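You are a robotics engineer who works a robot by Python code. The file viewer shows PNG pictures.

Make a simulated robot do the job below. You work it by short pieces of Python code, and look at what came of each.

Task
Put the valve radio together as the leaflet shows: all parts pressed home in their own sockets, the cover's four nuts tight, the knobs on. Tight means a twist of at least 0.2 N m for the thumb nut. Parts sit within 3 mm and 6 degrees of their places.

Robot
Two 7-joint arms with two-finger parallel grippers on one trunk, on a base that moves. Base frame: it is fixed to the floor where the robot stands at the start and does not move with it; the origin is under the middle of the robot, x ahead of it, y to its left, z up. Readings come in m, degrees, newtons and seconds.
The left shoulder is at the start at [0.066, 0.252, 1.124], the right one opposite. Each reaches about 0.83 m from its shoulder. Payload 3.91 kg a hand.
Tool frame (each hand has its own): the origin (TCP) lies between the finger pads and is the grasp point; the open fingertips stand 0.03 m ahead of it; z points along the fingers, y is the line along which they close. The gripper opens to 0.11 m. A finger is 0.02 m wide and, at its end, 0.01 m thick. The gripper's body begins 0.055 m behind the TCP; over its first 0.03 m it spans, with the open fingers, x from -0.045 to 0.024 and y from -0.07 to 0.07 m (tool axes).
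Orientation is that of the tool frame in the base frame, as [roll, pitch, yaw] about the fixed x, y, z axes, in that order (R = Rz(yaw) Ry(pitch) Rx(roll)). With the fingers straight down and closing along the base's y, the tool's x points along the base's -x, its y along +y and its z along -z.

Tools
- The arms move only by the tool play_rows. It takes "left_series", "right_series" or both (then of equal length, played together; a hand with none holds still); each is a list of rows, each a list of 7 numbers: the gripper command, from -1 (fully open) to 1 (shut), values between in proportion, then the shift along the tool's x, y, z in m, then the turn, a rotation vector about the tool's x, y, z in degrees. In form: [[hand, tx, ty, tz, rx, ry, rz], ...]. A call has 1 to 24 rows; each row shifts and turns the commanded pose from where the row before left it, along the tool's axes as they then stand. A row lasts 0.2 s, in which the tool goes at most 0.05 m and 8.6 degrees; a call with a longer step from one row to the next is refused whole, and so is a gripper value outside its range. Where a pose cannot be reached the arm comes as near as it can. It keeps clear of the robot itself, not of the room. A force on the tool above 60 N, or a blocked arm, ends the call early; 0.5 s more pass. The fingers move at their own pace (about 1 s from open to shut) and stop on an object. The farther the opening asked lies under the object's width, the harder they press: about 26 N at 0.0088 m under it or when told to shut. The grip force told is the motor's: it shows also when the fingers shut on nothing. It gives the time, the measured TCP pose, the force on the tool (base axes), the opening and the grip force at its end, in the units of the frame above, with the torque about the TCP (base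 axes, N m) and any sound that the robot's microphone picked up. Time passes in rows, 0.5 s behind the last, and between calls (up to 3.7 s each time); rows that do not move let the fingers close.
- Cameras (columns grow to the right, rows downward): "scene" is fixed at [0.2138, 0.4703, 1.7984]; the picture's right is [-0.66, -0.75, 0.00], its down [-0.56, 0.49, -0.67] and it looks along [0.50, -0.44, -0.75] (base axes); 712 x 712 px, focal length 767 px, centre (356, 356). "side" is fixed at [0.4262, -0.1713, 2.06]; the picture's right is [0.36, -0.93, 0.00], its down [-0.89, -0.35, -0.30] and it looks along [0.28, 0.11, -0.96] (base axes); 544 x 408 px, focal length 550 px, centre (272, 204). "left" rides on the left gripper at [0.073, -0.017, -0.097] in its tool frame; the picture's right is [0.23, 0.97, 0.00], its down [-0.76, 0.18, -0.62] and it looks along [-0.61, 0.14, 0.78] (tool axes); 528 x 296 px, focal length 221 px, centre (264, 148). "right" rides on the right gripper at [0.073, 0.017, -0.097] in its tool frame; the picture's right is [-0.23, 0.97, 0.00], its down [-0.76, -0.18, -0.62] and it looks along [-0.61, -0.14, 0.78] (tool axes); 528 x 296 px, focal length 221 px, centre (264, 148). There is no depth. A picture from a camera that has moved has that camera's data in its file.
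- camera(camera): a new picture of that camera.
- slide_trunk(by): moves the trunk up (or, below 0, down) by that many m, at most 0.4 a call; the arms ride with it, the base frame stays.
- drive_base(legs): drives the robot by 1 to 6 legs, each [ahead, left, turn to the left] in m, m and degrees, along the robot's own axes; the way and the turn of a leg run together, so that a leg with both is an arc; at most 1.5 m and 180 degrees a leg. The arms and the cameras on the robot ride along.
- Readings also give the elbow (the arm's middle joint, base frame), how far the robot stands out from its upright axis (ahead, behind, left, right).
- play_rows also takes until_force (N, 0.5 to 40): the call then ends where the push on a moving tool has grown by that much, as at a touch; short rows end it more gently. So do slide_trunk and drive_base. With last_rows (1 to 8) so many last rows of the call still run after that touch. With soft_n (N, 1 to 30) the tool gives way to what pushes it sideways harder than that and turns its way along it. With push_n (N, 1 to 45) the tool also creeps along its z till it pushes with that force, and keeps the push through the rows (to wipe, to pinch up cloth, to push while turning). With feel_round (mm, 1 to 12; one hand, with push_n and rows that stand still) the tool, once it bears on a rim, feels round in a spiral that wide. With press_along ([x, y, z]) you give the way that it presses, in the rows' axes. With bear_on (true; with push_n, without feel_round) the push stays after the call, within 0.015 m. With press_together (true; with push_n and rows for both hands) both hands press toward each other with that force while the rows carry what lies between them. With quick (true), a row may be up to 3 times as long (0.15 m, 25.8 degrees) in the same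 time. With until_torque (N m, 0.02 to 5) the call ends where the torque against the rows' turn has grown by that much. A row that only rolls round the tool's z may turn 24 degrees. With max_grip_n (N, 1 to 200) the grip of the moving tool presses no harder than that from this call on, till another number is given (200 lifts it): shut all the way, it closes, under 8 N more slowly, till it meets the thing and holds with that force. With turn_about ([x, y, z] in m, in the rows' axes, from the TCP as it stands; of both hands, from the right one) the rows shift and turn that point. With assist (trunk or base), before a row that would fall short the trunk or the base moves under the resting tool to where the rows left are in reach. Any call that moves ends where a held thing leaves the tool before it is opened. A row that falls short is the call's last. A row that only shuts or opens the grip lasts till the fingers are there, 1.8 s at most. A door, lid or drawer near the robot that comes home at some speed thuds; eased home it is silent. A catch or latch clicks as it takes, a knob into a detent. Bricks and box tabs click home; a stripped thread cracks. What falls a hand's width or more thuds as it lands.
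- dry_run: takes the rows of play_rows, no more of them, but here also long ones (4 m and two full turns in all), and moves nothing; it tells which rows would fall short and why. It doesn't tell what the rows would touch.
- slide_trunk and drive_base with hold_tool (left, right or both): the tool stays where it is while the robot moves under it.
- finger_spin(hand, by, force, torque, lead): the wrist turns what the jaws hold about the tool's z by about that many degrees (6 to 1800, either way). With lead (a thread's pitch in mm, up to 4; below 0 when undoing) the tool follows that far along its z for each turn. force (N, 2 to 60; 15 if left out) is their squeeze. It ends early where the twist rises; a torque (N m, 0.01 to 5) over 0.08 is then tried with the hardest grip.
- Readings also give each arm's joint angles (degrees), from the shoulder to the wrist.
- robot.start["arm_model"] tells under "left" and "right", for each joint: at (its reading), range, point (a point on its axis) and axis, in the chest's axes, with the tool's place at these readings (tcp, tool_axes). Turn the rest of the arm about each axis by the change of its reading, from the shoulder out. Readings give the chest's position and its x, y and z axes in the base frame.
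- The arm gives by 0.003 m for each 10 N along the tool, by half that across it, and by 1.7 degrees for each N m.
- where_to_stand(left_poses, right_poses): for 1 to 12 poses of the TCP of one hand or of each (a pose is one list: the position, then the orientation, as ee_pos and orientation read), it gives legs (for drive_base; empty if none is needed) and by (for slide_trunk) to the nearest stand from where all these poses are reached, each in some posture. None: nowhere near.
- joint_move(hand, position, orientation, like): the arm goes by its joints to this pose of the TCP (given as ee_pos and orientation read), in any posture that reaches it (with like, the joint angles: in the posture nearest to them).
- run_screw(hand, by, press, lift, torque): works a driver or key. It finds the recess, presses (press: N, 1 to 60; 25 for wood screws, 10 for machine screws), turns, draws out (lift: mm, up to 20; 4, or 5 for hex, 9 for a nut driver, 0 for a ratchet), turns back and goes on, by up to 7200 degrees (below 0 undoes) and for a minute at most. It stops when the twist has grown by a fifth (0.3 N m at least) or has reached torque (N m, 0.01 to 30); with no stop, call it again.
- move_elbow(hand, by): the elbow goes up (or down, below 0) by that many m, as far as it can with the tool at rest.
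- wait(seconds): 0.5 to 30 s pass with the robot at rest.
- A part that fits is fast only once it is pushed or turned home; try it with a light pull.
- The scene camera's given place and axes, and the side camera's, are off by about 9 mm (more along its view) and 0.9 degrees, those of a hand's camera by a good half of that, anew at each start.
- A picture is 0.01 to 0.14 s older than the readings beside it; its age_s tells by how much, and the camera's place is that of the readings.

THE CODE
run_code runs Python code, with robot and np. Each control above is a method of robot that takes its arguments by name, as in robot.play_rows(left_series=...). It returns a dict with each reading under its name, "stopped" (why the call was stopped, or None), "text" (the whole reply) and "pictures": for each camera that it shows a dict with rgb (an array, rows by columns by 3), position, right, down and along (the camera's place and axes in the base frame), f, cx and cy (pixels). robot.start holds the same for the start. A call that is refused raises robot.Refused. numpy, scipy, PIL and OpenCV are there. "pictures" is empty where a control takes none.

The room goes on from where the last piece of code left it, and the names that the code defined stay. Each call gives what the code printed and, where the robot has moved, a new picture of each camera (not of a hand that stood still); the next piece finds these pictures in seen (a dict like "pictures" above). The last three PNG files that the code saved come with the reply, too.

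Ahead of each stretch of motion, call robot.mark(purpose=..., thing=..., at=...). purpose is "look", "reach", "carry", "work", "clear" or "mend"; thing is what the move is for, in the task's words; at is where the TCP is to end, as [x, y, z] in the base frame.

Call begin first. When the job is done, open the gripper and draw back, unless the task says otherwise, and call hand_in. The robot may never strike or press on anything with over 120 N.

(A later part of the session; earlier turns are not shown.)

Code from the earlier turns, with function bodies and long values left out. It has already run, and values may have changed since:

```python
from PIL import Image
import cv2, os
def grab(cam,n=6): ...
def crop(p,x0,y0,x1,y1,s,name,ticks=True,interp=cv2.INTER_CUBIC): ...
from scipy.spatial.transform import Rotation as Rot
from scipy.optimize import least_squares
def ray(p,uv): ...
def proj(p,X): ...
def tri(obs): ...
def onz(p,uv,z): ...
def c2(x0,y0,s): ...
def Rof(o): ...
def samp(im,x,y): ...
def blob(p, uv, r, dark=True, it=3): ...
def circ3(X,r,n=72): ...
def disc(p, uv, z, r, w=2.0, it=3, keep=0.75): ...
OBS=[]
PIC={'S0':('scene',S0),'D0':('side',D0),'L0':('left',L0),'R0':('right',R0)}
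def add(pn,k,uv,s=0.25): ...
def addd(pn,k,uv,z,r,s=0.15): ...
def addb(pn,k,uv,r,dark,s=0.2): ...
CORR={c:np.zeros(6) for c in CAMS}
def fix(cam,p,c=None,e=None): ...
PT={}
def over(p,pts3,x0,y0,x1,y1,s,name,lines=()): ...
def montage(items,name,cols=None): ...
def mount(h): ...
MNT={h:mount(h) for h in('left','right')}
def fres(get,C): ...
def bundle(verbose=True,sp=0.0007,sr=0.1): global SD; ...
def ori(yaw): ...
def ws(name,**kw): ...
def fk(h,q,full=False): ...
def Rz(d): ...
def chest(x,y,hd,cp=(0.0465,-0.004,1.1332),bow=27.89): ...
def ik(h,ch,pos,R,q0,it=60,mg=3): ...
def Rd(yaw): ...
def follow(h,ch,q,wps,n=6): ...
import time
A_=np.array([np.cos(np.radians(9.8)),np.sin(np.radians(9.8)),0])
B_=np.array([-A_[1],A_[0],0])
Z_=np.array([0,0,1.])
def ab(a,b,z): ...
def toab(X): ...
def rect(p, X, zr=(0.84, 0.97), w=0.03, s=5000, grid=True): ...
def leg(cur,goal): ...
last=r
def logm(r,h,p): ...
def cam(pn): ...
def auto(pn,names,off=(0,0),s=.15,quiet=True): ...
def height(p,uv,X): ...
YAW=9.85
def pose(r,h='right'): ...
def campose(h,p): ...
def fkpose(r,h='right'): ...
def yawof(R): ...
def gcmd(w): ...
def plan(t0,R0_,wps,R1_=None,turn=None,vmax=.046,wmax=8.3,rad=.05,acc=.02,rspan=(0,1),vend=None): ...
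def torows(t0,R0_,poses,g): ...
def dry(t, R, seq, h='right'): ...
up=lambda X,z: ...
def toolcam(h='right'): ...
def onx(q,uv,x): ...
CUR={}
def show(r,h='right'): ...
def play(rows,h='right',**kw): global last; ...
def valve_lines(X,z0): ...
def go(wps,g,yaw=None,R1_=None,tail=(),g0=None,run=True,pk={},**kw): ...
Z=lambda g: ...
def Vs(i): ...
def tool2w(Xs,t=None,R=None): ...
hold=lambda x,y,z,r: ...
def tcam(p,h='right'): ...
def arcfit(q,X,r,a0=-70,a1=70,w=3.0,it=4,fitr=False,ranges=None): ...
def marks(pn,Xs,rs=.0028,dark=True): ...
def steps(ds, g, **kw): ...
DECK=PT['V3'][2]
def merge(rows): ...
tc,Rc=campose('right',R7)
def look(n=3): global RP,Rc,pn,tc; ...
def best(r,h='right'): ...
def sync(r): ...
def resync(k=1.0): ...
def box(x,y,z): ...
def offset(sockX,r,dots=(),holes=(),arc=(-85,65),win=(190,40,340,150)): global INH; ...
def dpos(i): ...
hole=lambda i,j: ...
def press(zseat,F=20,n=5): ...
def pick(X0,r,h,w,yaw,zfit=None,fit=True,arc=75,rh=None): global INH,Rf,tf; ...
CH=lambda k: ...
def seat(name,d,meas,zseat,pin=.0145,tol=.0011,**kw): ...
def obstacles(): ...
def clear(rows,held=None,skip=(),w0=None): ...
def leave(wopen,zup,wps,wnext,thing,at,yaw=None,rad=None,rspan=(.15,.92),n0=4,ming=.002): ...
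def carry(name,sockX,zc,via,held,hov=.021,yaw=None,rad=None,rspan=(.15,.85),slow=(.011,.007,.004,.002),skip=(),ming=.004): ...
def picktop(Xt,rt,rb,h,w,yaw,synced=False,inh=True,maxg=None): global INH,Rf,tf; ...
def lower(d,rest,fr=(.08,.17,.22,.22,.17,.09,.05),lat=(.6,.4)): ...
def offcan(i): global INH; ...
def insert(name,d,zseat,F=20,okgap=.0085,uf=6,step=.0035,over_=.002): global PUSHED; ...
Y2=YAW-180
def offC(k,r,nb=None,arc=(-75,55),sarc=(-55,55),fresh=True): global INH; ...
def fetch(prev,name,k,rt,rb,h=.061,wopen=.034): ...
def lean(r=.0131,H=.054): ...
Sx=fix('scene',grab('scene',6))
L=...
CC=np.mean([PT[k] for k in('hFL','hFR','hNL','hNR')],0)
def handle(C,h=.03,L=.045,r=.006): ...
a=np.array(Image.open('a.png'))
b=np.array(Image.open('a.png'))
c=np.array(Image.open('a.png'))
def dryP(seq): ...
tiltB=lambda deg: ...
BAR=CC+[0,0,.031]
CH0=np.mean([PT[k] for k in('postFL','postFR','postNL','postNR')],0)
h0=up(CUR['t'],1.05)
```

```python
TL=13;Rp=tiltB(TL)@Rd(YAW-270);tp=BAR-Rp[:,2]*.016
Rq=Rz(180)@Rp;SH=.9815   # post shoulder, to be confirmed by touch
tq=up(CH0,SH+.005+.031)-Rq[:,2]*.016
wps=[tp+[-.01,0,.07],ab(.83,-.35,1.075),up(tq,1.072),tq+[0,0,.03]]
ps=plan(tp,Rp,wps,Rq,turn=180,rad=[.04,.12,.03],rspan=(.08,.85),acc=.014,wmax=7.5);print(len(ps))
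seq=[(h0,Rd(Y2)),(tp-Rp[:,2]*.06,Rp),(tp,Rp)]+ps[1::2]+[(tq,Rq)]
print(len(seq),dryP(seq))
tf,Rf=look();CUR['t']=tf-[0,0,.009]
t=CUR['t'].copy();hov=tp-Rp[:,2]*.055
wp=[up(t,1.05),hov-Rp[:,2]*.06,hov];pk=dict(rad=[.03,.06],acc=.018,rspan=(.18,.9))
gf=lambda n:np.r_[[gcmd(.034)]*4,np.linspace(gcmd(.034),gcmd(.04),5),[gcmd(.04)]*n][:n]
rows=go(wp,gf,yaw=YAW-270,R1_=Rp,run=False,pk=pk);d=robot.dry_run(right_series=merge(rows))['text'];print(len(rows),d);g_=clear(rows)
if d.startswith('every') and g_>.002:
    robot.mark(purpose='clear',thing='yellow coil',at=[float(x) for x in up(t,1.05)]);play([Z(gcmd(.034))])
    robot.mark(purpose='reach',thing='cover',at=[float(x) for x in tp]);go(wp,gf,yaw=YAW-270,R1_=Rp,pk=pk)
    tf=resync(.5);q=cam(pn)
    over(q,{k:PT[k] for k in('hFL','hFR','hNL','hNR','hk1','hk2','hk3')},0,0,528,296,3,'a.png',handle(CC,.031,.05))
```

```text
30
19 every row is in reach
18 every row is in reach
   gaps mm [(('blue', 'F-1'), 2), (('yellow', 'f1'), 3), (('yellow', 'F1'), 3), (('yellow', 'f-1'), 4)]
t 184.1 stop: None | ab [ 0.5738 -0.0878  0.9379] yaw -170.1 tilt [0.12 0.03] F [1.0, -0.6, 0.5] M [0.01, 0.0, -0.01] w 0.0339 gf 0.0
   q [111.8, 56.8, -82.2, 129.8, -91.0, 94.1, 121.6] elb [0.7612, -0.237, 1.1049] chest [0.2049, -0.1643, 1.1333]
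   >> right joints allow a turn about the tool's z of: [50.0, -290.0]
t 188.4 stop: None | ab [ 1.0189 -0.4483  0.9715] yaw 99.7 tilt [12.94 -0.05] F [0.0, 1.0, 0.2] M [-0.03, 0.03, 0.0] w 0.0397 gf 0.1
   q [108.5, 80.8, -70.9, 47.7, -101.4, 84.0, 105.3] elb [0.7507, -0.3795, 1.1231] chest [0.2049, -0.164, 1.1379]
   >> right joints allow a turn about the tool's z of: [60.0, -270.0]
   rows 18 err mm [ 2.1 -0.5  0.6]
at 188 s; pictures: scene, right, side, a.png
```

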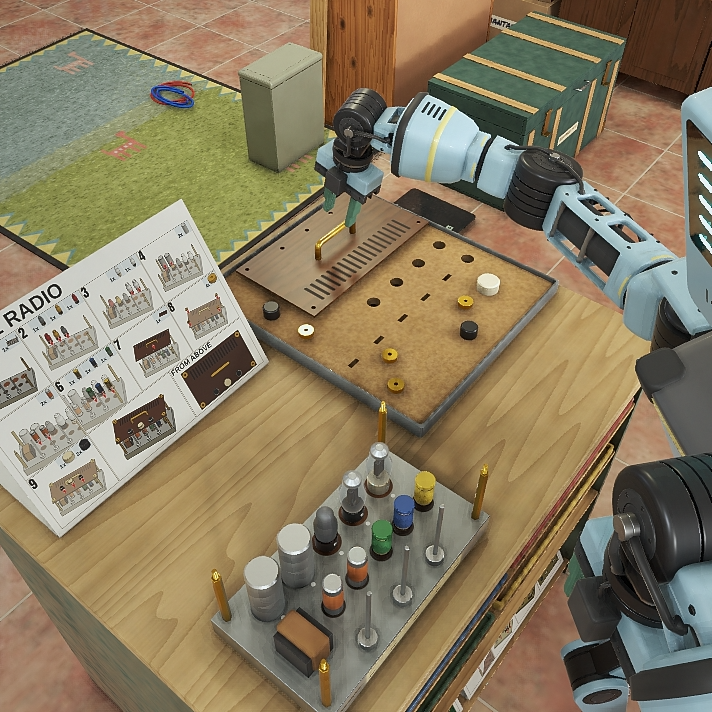

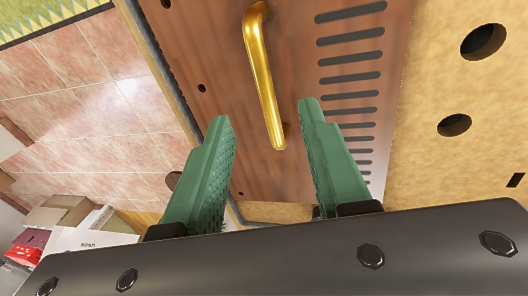

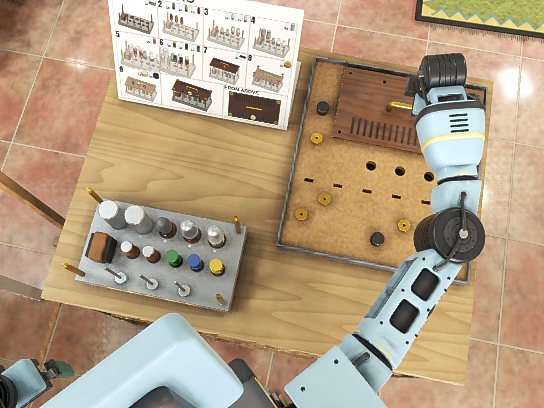

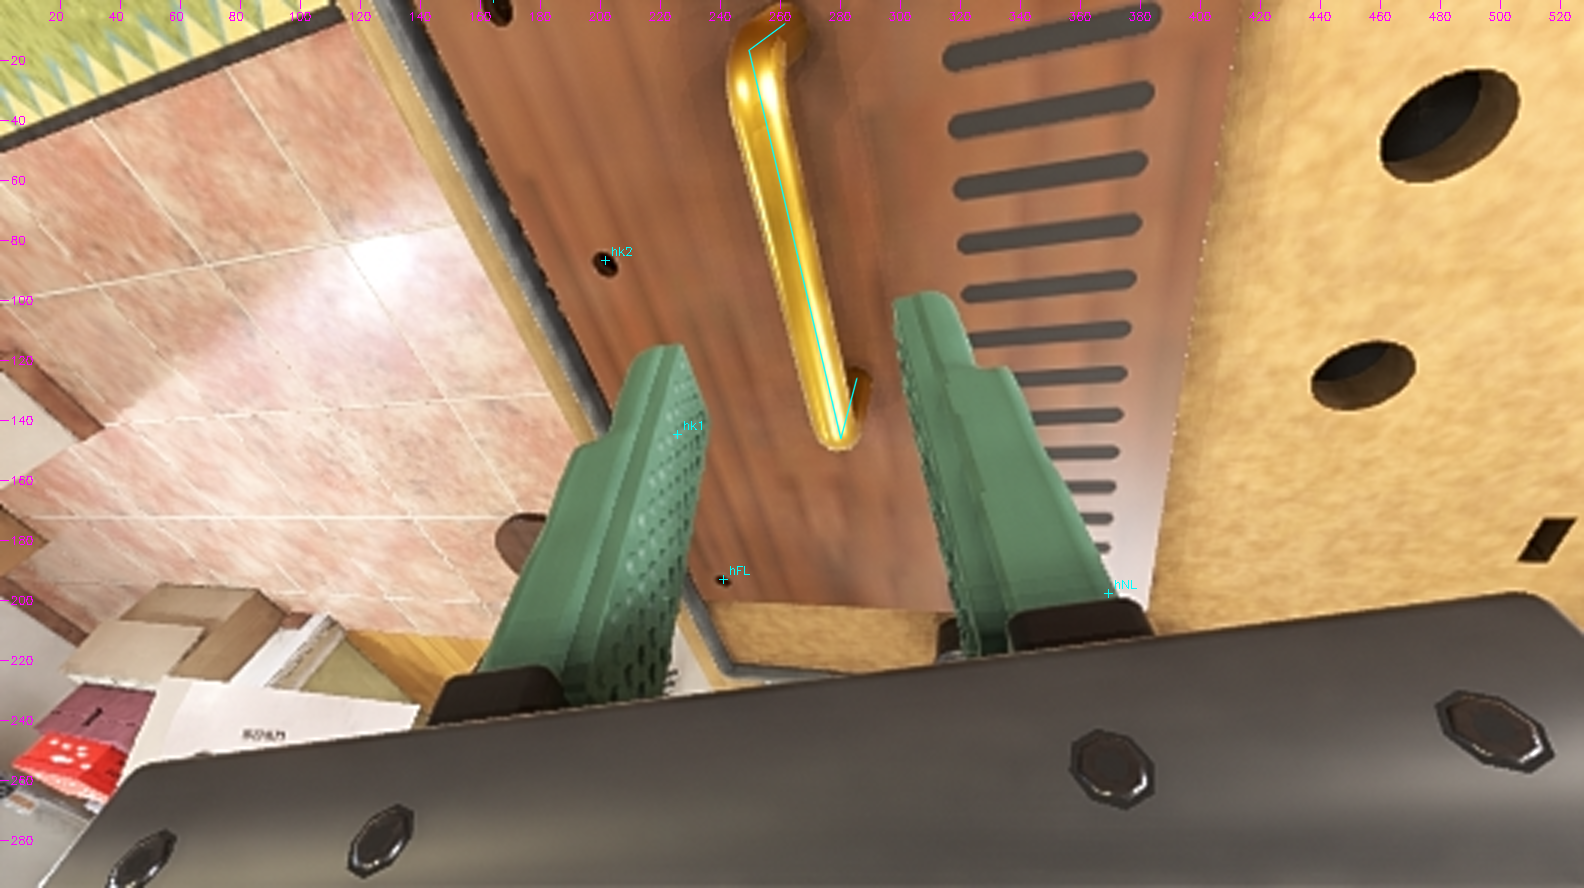

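```python
S8=grab('scene',8);D8=grab('side',8);PIC['S8']=('scene',S8);PIC['D8']=('side',D8)
for k in ('d2','d3','d4','d5'): print(k,toab(marks('S8',[PT[k]],.0045,False)[0])*1e3)
TIPS=['postFL','postFR','postNL','postNR','sh1','sh2','sh3']
def tile(q,X,r,s,L=()):
    u=np.round(proj(q,X)).astype(int);over(q,[X],u[0]-r,u[1]-r,u[0]+r,u[1]+r,s,'_u.png',L);im=np.array(Image.open('_u.png'));os.remove('_u.png');return im
montage([tile(cam('S8'),PT[k],12,11,[circ3(up(PT[k],SH),.006)] if k[0]=='p' else []) for k in TIPS]+[tile(cam('D8'),PT[k],12,11,[circ3(up(PT[k],SH),.006)] if k[0]=='p' else []) for k in TIPS],'a.png',7)
e=marks(pn,[PT['hk2']],.0045)[0];print(toab(e)*1e3,toab(tf-tc)*1e3)
tg=tp+(e+tf-tc)*[1,1,0]*.7
go([tg-Rp[:,2]*.025,tg],gcmd(.04),R1_=Rp,tail=[Z(1)],pk=dict(vmax=.025,acc=.012,rad=.02))
tf,Rf=look();RCOV=RP;TCOV=(tf.copy(),Rf.copy(),tc.copy(),Rc.copy())
over(cam(pn),{k:PT[k] for k in('hFL','hFR','hNL','hNR','hk1','hk2','hk3')},0,0,528,296,3,'b.png',handle(CC,.031,.05))
```

```text
d2 [-0.1464  0.0082  0.    ]
d3 [-0.1301  0.081   0.    ]
d4 [0.0435 0.0463 0.    ]
d5 [0.0481 0.0413 0.    ]
[0.3047 1.2275 0.    ] [ 0.1207 -0.1344  0.6944]
t 190.2 stop: None | ab [ 1.0289 -0.4466  0.9185] yaw 99.8 tilt [13.   -0.09] F [1.7, 0.6, 1.7] M [-0.04, 0.02, 0.02] w 0.0113 gf 26.1
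   q [101.5, 77.9, -72.0, 42.2, -96.8, 76.4, 103.2] elb [0.7536, -0.3624, 1.1093] chest [0.2049, -0.1639, 1.1379]
   >> right joints allow a turn about the tool's z of: [70.0, -270.0]
   rows 5 err mm [-0.5  0.3  1.2]
at 190 s; pictures: scene, right, side, a.png, b.png
```

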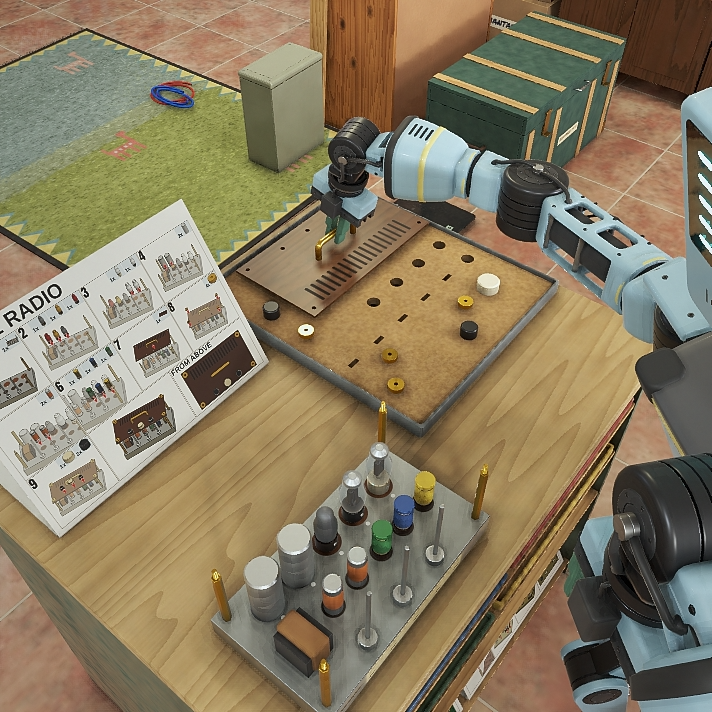

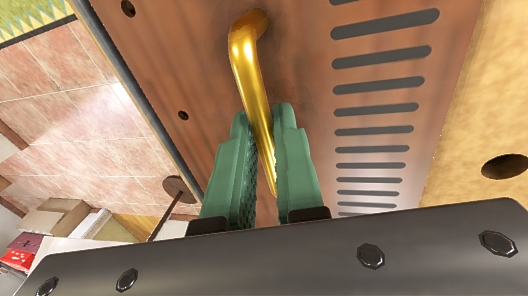

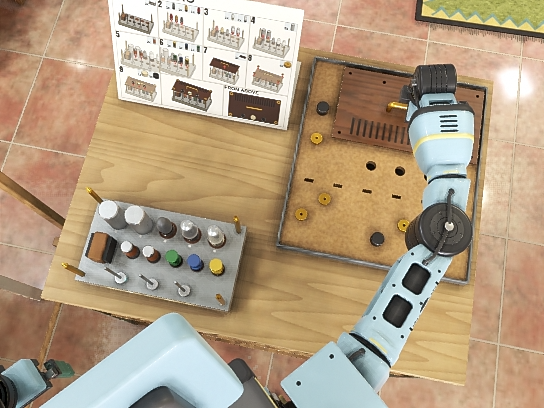

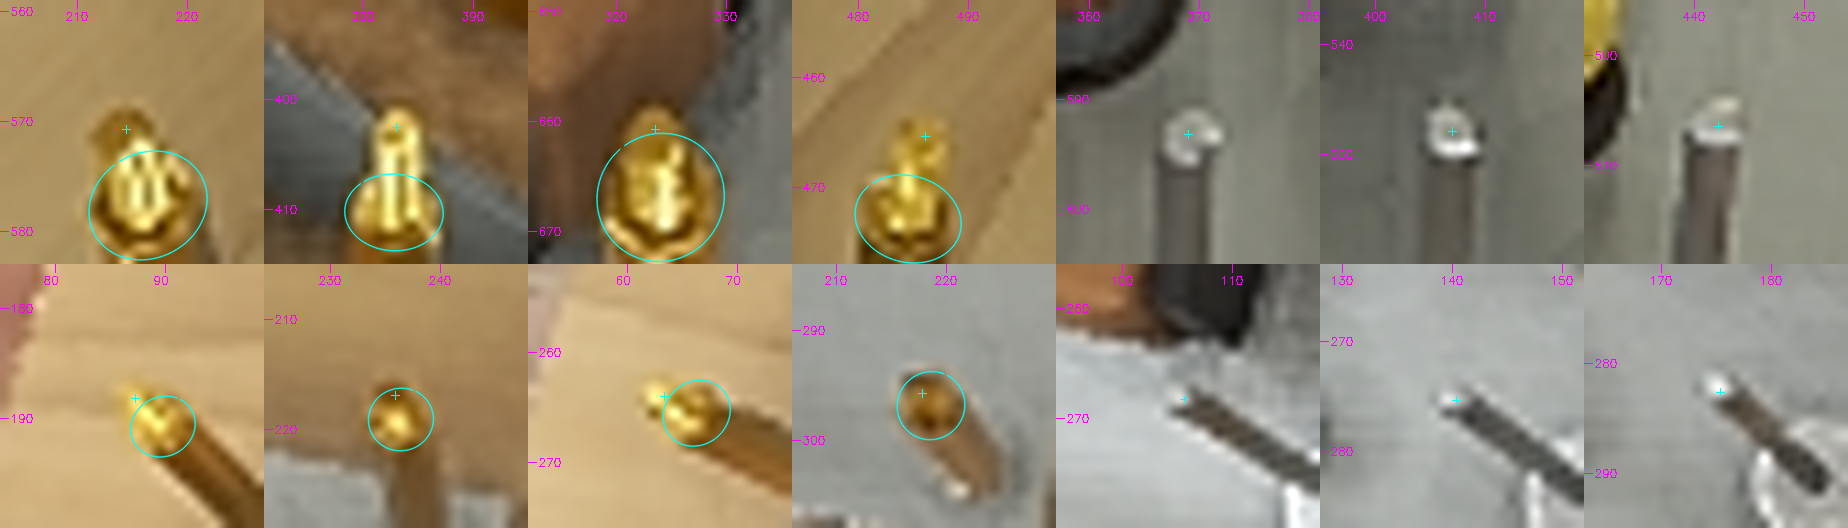

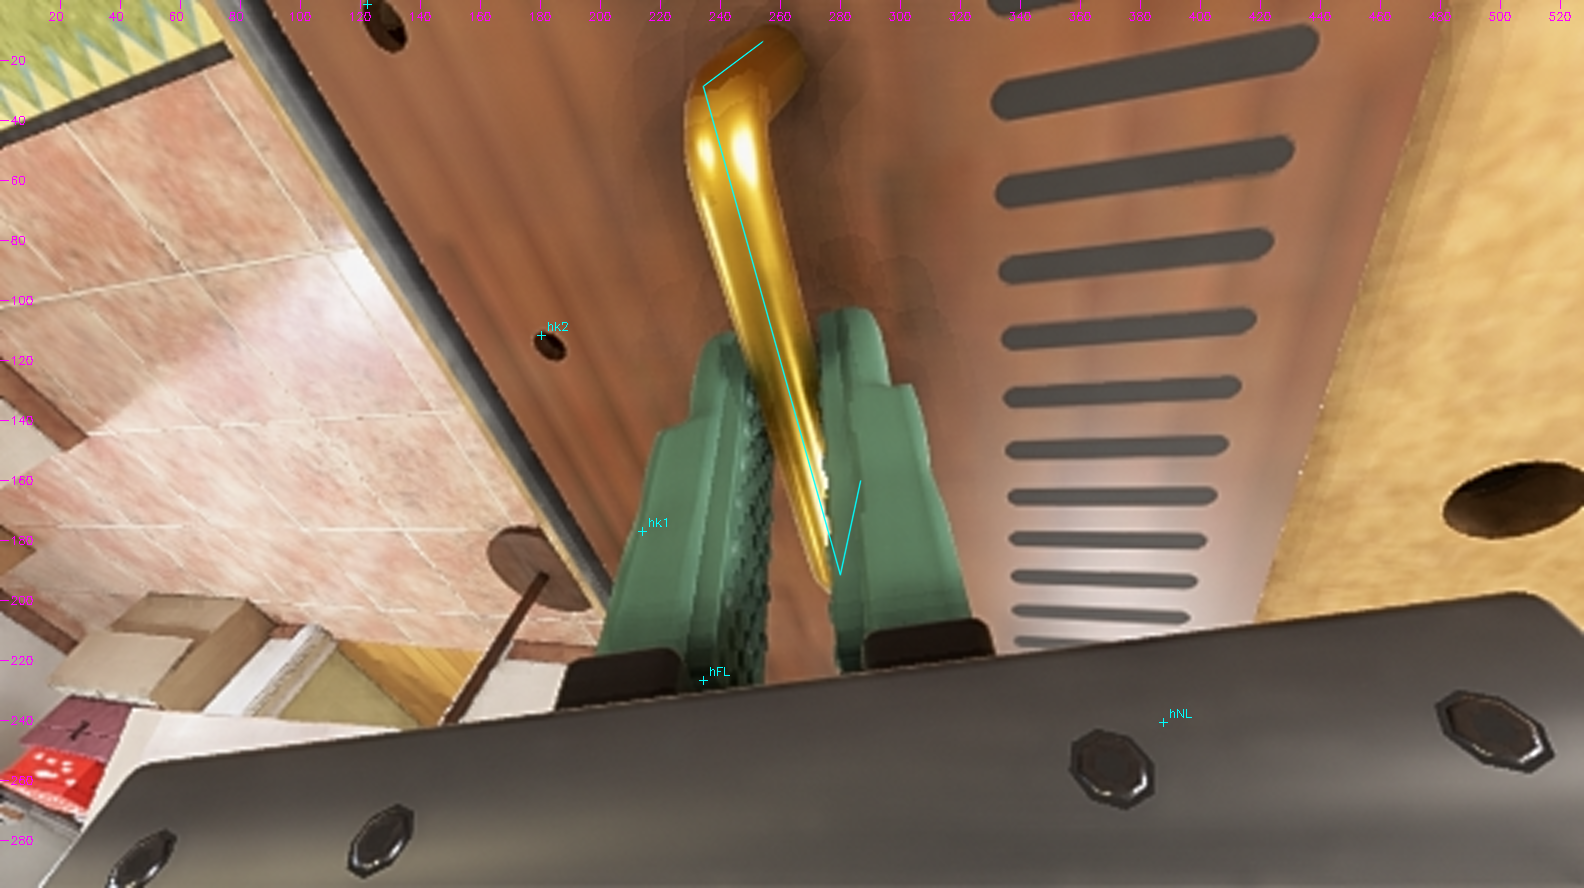

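```python
CM={k:np.array(v,float) for k,v in dict(hFL=(.08,.1552,0),hFR=(.08,-.1552,0),hNL=(-.08,.1552,0),hNR=(-.08,-.1552,0),hk1=(.072,.0702,0),hk2=(.072,0,0),hk3=(.072,-.0702,0)).items()}
def covfit(C0,Rc0,views,prior=(.01,2.),verbose=True,rs=.0052):
    obs=[]
    for nm,q,ks in views:
        for k in ks:
            X=C0+Rc0@CM[k];px=q['f']/((X-q['position'])@q['along']);u0=proj(q,X)
            uv=blob(q,u0,max(2.6,rs*px),True,it=6);obs.append((nm,q,k,uv,.2*max(1,px/600)*(2.5 if nm=='hand' else 1),u0))
    def f(x):
        R=Rot.from_rotvec(x[3:]).as_matrix()@Rc0
        return np.r_[np.concatenate([(proj(q,C0+x[:3]+R@CM[k])-uv)/s for _,q,k,uv,s,_ in obs]),x[:3]/prior[0],x[3:]/np.radians(prior[1])]
    o=least_squares(f,np.zeros(6),x_scale=1e-3,loss='soft_l1');x=o.x;sd=np.sqrt(np.diag(np.linalg.inv(o.jac.T@o.jac)))
    C=C0+x[:3];R=Rot.from_rotvec(x[3:]).as_matrix()@Rc0
    if verbose:
        print([(nm,k,np.round(proj(q,C+R@CM[k])-uv,1).tolist()) for nm,q,k,uv,s,_ in obs])
        print('shift',toab(x[:3])*1e3,'turn about a,b,z',toab(np.degrees(x[3:])),'sd',np.round(sd[:3]*1e3,2),np.round(np.degrees(sd[3:]),2))
    return C,R
Sx=fix('scene',grab('scene',6));Dx=fix('side',grab('side',6));RA=Rz(9.8)
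print('before');covfit(CC,RA,[('scene',cam('S0'),['hFL','hFR','hNL','hk1','hk2']),('side',cam('D0'),['hFL','hFR','hNL','hNR','hk1','hk2'])])
print('now');Cc,Rcv=covfit(CC,RA,[('scene',Sx,['hFL','hNL','hNR','hk1','hk2']),('side',Dx,['hFL','hNL','hk1','hFR'])])
over(Sx,[Cc+Rcv@v for v in CM.values()],220,180,440,330,5,'a.png');over(Dx,[Cc+Rcv@v for v in CM.values()],325,55,495,170,6,'b.png')
over(cam(pn),[Cc+Rcv@v for v in CM.values()],80,0,330,200,4,'c.png')
```

```text
before
[('scene', 'hFL', [0.0, 0.1]), ('scene', 'hFR', [-0.0, -0.1]), ('scene', 'hNL', [0.1, -0.0]), ('scene', 'hk1', [-0.0, 0.1]), ('scene', 'hk2', [-0.0, 0.0]), ('side', 'hFL', [-0.1, -0.2]), ('side', 'hFR', [0.1, 0.0]), ('side', 'hNL', [0.1, -0.1]), ('side', 'hNR', [-0.1, 0.1]), ('side', 'hk1', [-0.0, 0.1]), ('side', 'hk2', [0.0, -0.1])]
shift [-0.0393  0.0204  0.042 ] turn about a,b,z [-0.0568  0.0609 -0.0816] sd [0.34 0.21 0.48] [0.14 0.19 0.07]
now
[('scene', 'hFL', [-0.2, -0.0]), ('scene', 'hNL', [0.1, 0.0]), ('scene', 'hNR', [0.1, -0.0]), ('scene', 'hk1', [-0.1, -0.0]), ('scene', 'hk2', [-0.0, 0.0]), ('side', 'hFL', [-0.1, 0.0]), ('side', 'hNL', [0.1, -0.0]), ('side', 'hk1', [-0.0, 0.0]), ('side', 'hFR', [0.1, 0.1])]
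shift [-1.1308  0.081  -0.0588] turn about a,b,z [-0.0409 -0.0304 -0.0855] sd [0.38 0.25 0.43] [0.11 0.16 0.08]
at 190 s; pictures: a.png, b.png, c.png
```

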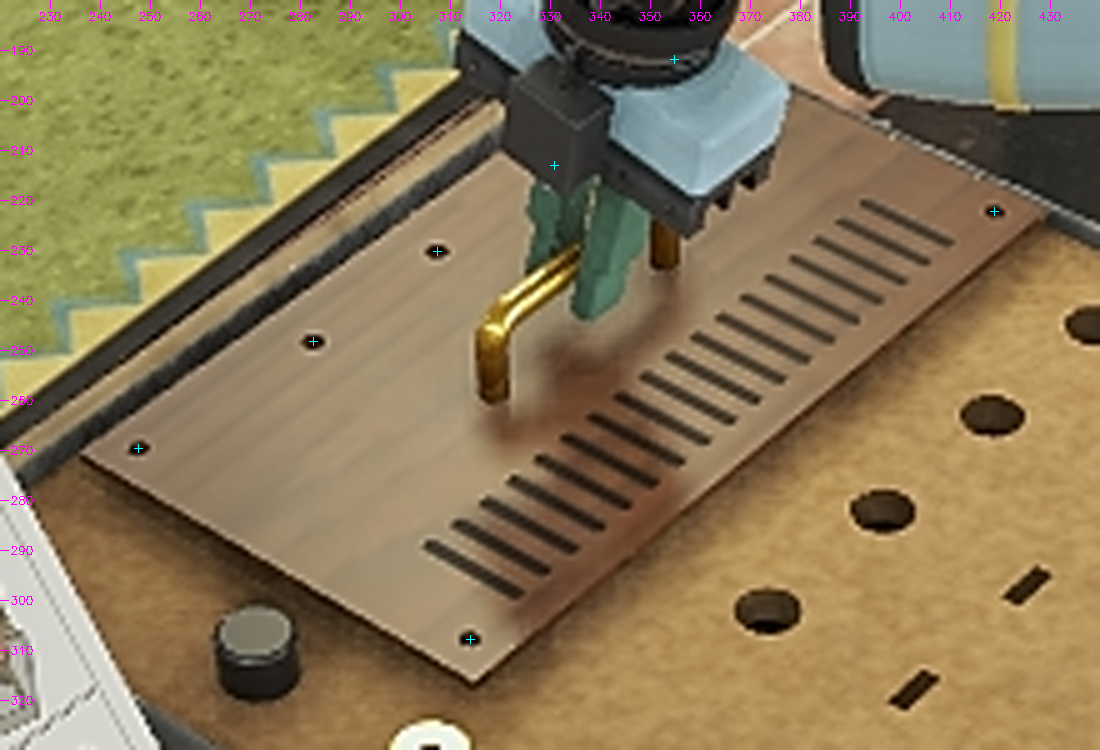

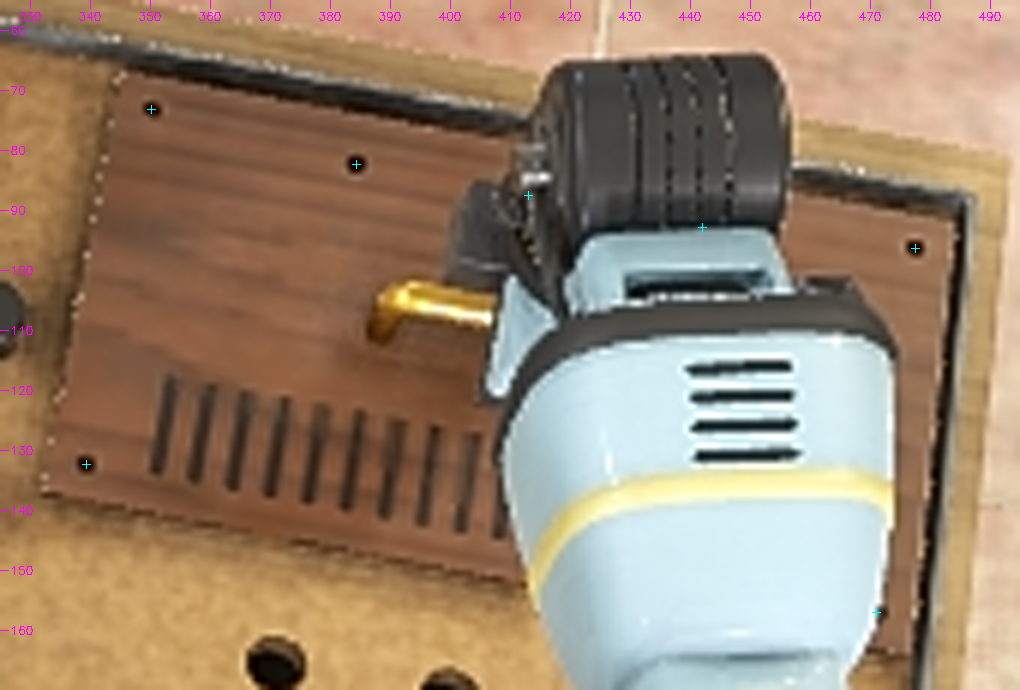

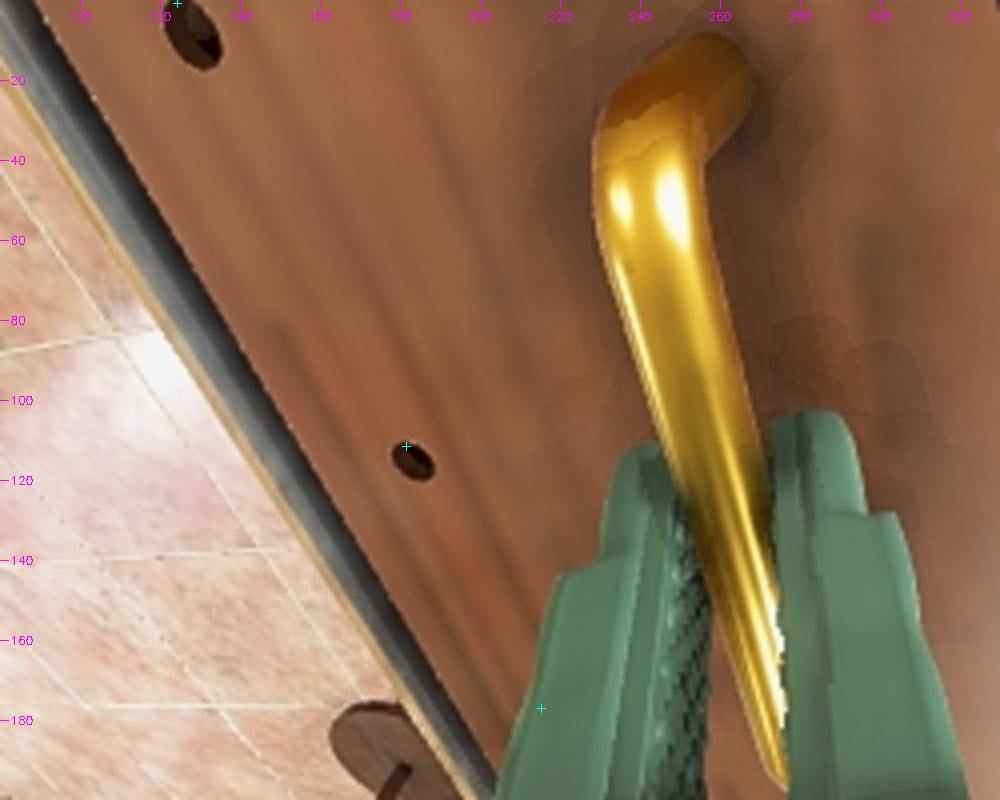

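```python
t0=time.time();cnt={}
have={(o[0],o[1]) for o in OBS}
for n,(c,p) in list(PIC.items()):
    if c!='right' or n in('R0','R1','R2') or n==pn: continue
    q=cam(n)
    for k in ('nutA','nutB','nutC','nutD','hFL','hFR','hNL','hNR','hk1','hk2','hk3','C1','C2','C3','C4','C5','d2','d3','d4','d5'):
        if (n,k) in have: continue
        X=PT[k];dz=(X-q['position'])@q['along']
        if dz<.05 or dz>.4: continue
        u=proj(q,X);px=q['f']/dz;mg=(.02 if k[0]=='C' else .008)*px+5
        if not(mg<u[0]<528-mg and mg<u[1]<230-mg): continue
        try:
            if k[0]=='C':
                if np.abs(samp(p['rgb'],*proj(q,circ3(X,.012,8)).T)-[85,65,55]).max()>55: continue
                c_,rr,e=disc(q,u,X[2],.0151,w=3.5);ok=e<.12 and abs(rr-.0151)<.0004;sg=.2
            elif k[0]=='n':
                c_=blob(q,u,.005*px,True,it=6);ring=samp(p['rgb'],*proj(q,circ3(onz(q,c_,X[2]),.008,12)).T)
                ok=samp(p['rgb'],c_[:1],c_[1:]).mean()<80 and ring[:,0].min()>150 and (ring[:,0]-ring[:,2]).min()>40;sg=.35
            elif k[0]=='d':
                c_=blob(q,u,.0048*px,False,it=6);Y=onz(q,c_,X[2]);inn=samp(p['rgb'],*proj(q,circ3(Y,.002,10)).T).min(1);out=samp(p['rgb'],*proj(q,circ3(Y,.0045,12)).T)
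                ok=inn.min()>205 and out.mean(1).max()<195 and out.min()>70 and np.ptp(out,axis=1).max()<30;sg=.25
            else:
                c_=blob(q,u,.006*px,True,it=6);ring=samp(p['rgb'],*proj(q,circ3(onz(q,c_,X[2]),.007,12)).T)
                ok=samp(p['rgb'],c_[:1],c_[1:]).mean()<60 and (ring[:,0]-ring[:,2]).min()>25 and ring[:,0].min()>100;sg=.5
        except Exception as ex: ok=False
        if ok and np.linalg.norm(c_-u)/px<.0035: add(n,k,c_,sg);cnt.setdefault(n,[]).append(k)
print({n:(round(yawof(campose('right',PIC[n][1])[1])),v) for n,v in cnt.items()},time.time()-t0)
old={k:v.copy() for k,v in PT.items()};oc=CORR['right'].copy()
bundle(False,sp=.0008,sr=.1);print(time.time()-t0)
print('right mount',CORR['right'][:3]*1e3,np.degrees(CORR['right'][3:]),'was',oc[:3]*1e3,np.degrees(oc[3:]))
for k in ('V3','C3','postFL','postNR','sh2','nutA','nutC','nutD','hk2','hNL'): print(k,toab(PT[k]),toab(PT[k]-old[k])*1e3,np.round(SD[k]*1e3,2))
print(toolcam()['position'],proj(toolcam(),np.array([0,0,.03])),proj(fix('right',MNT['right'],oc),np.array([0,0,.03])))
```

```text
{'R7': (-80, ['hNR']), 'R8': (-80, ['hNR']), 'R9': (-80, ['hNR']), 'R10': (-80, ['C1', 'd2']), 'R11': (-80, ['C1']), 'R12': (-80, ['hk2', 'hk3']), 'R14': (-81, ['C2', 'd3']), 'R15': (-80, ['C2', 'd3']), 'R16': (-81, ['C2', 'd3']), 'R17': (-80, ['C2']), 'R18': (-80, ['nutC', 'hFR']), 'R19': (-80, ['nutC']), 'R20': (-80, ['C3', 'd4']), 'R21': (-80, ['C3', 'd4']), 'R22': (-80, ['C3']), 'R23': (-80, ['hNR']), 'R24': (-80, ['hNR']), 'R25': (-80, ['nutA', 'C4', 'C5', 'd5']), 'R26': (-80, ['nutA', 'C4', 'C5', 'd5']), 'R27': (-80, ['C4', 'C5', 'd5']), 'R31': (-80, ['C3']), 'R33': (-80, ['nutC']), 'R34': (-80, ['nutC']), 'R35': (-80, ['C1']), 'R36': (-80, ['C1', 'C4']), 'R37': (-80, ['C1', 'C4']), 'R38':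 (-170, ['nutA']), 'R39': (-170, ['nutA']), 'R40': (-170, ['C2', 'C3', 'C4']), 'R41': (-170, ['C2', 'C3']), 'R42': (-170, ['nutA', 'nutB']), 'R43': (-170, ['nutB']), 'R44': (-170, ['C3', 'C4', 'C5']), 'R45': (-170, ['C3', 'C4', 'C5']), 'R46': (-170, ['C3', 'C4']), 'R47': (-170, ['nutA', 'nutB']), 'R48': (-170, ['nutB']), 'R49': (-170, ['C4', 'C5']), 'R50': (-170, ['C4', 'C5']), 'R51': (-170, ['C4', 'C5']), 'R52': (-170, ['nutB', 'nutC']), 'R53': (-170, ['nutC']), 'R54': (-170, ['C5']), 'R55': (-170, ['C5']), 'R56': (-170, ['C5']), 'R57': (-170, ['nutB', 'nutC']), 'R59': (-170, ['d5']), 'R61': (-170, ['d5']), 'R62': (100, ['hFL', 'hk2'])} 4.281727075576782
50.15952253341675
right mount [-0.3582 -3.7446 14.7666] [ 0.5847 -0.1053 -0.3093] was [-0.5599 -3.5527 15.5871] [ 0.6199 -0.0929 -0.2455]
V3 [0.6394 0.0421 0.8786] [-0.5195  0.3462  0.5545] [0.27 0.26 0.68]
C3 [0.5757 0.0071 0.8786] [-0.4264  0.3076  0.5103] [0.21 0.22 0.67]
postFL [0.6669 0.1966 0.9981] [-0.6584  0.3001  0.4652] [0.7  0.58 0.99]
postNR [ 0.508  -0.1129  0.998 ] [-0.4126  0.2284  0.4639] [0.67 0.74 0.99]
sh2 [0.5157 0.042  1.0029] [-0.5179  0.1878  0.4621] [0.53 0.48 0.82]
nutA [ 0.7364 -0.2404  0.8722] [-0.5554  0.5585  0.8641] [0.3  0.28 0.67]
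nutC [ 0.7569 -0.4704  0.8722] [-0.213   0.7622  0.908 ] [0.32 0.33 0.67]
nutD [ 0.926  -0.2418  0.8722] [-0.5189  0.7788  0.9011] [0.48 0.41 0.69]
hk2 [ 1.1041 -0.4468  0.8716] [-0.3855  1.0051  0.9193] [0.66 0.46 0.86]
hNL [ 0.9523 -0.2913  0.8716] [-0.4964  0.8258  0.901 ] [0.56 0.4  0.85]
[ 0.067   0.0152 -0.0831] [265.0783 122.0226] [265.3467 121.6591]
at 190 s; pictures: none, as the robot has not moved
```

```python
DECK=PT['V3'][2];CORK=.8594
CC=np.mean([PT[k] for k in('hFL','hFR','hNL','hNR')],0);CH0=np.mean([PT[k] for k in('postFL','postFR','postNL','postNR')],0)
angs=lambda u,v:np.degrees(np.arctan2(*(PT[u]-PT[v])[[1,0]]))-90
print('chassis yaw',angs('postFL','postFR'),angs('postNL','postNR'),angs('C1','C5'),angs('d1','d5'),angs('sh1','sh3'),toab(CH0),toab(PT['sh2']),toab(PT['V3']))
Sx=fix('scene',Sx if False else grab('scene',4));Dx=fix('side',grab('side',4))
Cc,Rcv=covfit(CC,RA,[('scene',Sx,['hFL','hNL','hNR','hk1','hk2']),('side',Dx,['hFL','hNL','hk1','hFR'])])
CYAW=np.mean([angs('C1','C5'),angs('d1','d5')]);cy=np.degrees(np.arctan2(Rcv[1,0],Rcv[0,0]));print(CYAW,cy)
tf,Rf=TCOV[:2];CUR['t']=tf.copy()
CIN=Rf.T@(Cc-tf);RIN=Rf.T@Rz(cy)
turn=180+CYAW-cy;Rq=Rz(turn)@CUR['R']
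CHC=ab(toab(CH0)[0],toab(PT['V3'])[1],0)
goal=up(CHC,1.024)-Rz(turn)@(Cc-tf);print(toab(goal))
t=CUR['t'];zc=goal[2]+.016
wps=[t+[-.005,0,.065],ab(.83,-.35,zc),up(goal,zc),goal]
pk=dict(rad=[.035,.12,.012],rspan=(.09,.86),acc=.012,wmax=7.5)
ps=plan(CUR['t'],CUR['R'],wps,Rq,turn=turn,**pk);rows=torows(CUR['t'],CUR['R'],ps,1)
for p_,R_ in ps[::2]:
    C_=p_+R_@CIN;cs=np.array([toab(C_+R_@RIN@np.array([sa_*.095,sb_*.17,0])) for sa_ in(1,-1) for sb_ in(1,-1)]);print(toab(C_),'a',np.round([cs[:,0].min(),cs[:,0].max()],2),'b',np.round([cs[:,1].min(),cs[:,1].max()],2))
print(len(rows),robot.dry_run(right_series=merge(rows))['text'])
```

```text
chassis yaw 10.062237015650652 9.829196253053823 9.92110473031866 9.87287592625195 9.76752808451856 [0.5878 0.0418 0.998 ] [0.5157 0.042  1.0029] [0.6394 0.0421 0.8786]
[('scene', 'hFL', [-0.2, -0.0]), ('scene', 'hNL', [0.1, 0.0]), ('scene', 'hNR', [0.1, 0.0]), ('scene', 'hk1', [-0.1, -0.0]), ('scene', 'hk2', [-0.0, 0.0]), ('side', 'hFL', [-0.1, 0.0]), ('side', 'hNL', [0.1, -0.0]), ('side', 'hk1', [-0.0, 0.0]), ('side', 'hFR', [0.2, 0.1])]
shift [-0.9126 -0.0799 -0.132 ] turn about a,b,z [-0.0014 -0.0267 -0.0268] sd [0.38 0.26 0.44] [0.12 0.16 0.09]
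9.896990328285305 9.773160440999712
[0.5903 0.0413 1.0707]
[ 1.0303 -0.4467  0.884 ] a [0.94 1.13] b [-0.62 -0.28]
[ 1.0131 -0.4393  0.9404] a [0.91 1.11] b [-0.61 -0.27]
[ 0.9757 -0.4203  0.9636] a [0.84 1.12] b [-0.61 -0.23]
[ 0.9369 -0.4006  0.9843] a [0.77 1.11] b [-0.6  -0.21]
[ 0.8983 -0.3791  1.0039] a [0.71 1.09] b [-0.57 -0.19]
[ 0.8611 -0.3524  1.0197] a [0.67 1.06] b [-0.52 -0.19]
[ 0.8264 -0.3205  1.0312] a [0.64 1.01] b [-0.45 -0.19]
[ 0.7949 -0.2842  1.0379] a [0.62 0.97] b [-0.38 -0.19]
[ 0.7673 -0.2446  1.04  ] a [0.58 0.96] b [-0.38 -0.11]
[ 0.7416 -0.2038  1.04  ] a [0.55 0.94] b [-0.37 -0.04]
[ 0.7159 -0.1631  1.04  ] a [0.53 0.9 ] b [-0.35  0.02]
[ 0.6903 -0.1227  1.04  ] a [0.52 0.86] b [-0.32  0.07]
[ 0.6648 -0.0823  1.04  ] a [0.53 0.8 ] b [-0.27  0.11]
[ 0.6394 -0.0421  1.04  ] a [0.54 0.74] b [-0.21  0.13]
[0.5993 0.0233 1.04  ] a [0.5  0.69] b [-0.15  0.19]
[0.5878 0.0422 1.024 ] a [0.49 0.68] b [-0.13  0.21]
31 every row is in reach
at 190 s; pictures: scene, side
```

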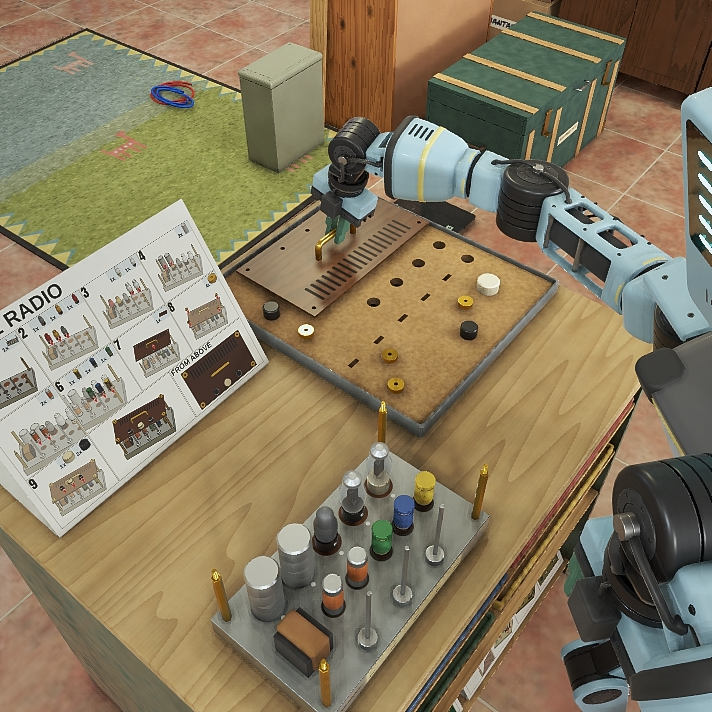

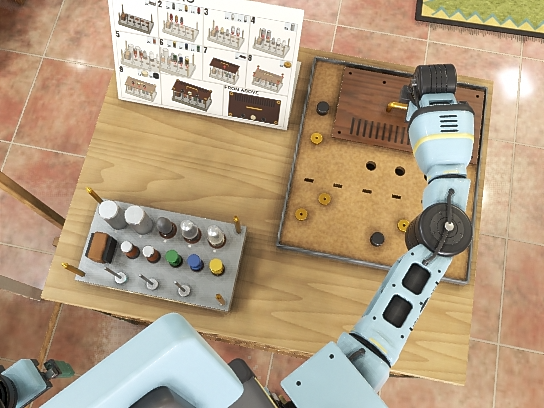

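```python
robot.mark(purpose='carry',thing='cover',at=[float(x) for x in goal])
play(rows[:7]);CUR['t'],CUR['R']=ps[6]
tf,Rf=look();Sx=fix('scene',grab('scene',3));Dx=fix('side',grab('side',3))
C1_,R1c=tf+Rf@CIN,Rf@RIN
Cn,Rn=covfit(C1_,R1c,[('scene',Sx,['hFL','hNL','hNR','hk1']),('side',Dx,['hFL','hNL','hk1'])])
montage([(RCOV,80,0,480,230,2),(RP,80,0,480,230,2)],'c.png')
over(Sx,[Cn+Rn@v for v in CM.values()],220,150,460,330,5,'a.png');over(Dx,[Cn+Rn@v for v in CM.values()],300,40,510,190,5,'b.png')
```

```text
t 192.1 stop: None | ab [ 0.9342 -0.4033  1.0301] yaw 131.4 tilt [12.86 -0.08] F [0.6, -0.3, -2.3] M [0.02, 0.0, 0.0] w 0.0113 gf 25.9
   q [107.8, 93.9, -65.6, 78.1, -92.7, 91.7, 91.4] elb [0.7206, -0.4448, 1.1388] chest [0.2052, -0.164, 1.1378]
   >> right joints allow a turn about the tool's z of: [80.0, -260.0]
[('scene', 'hFL', [-0.1, -0.2]), ('scene', 'hNL', [0.1, 0.1]), ('scene', 'hNR', [-0.1, -0.0]), ('scene', 'hk1', [0.0, -0.0]), ('side', 'hFL', [0.2, 0.9]), ('side', 'hNL', [-1.3, -1.2]), ('side', 'hk1', [0.1, 0.5])]
shift [-0.7897  0.8072  0.0299] turn about a,b,z [ 0.1943 -0.1261 -0.0981] sd [0.46 0.32 0.48] [0.14 0.21 0.11]
at 192 s; pictures: scene, right, side, c.png, a.png, b.png
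```

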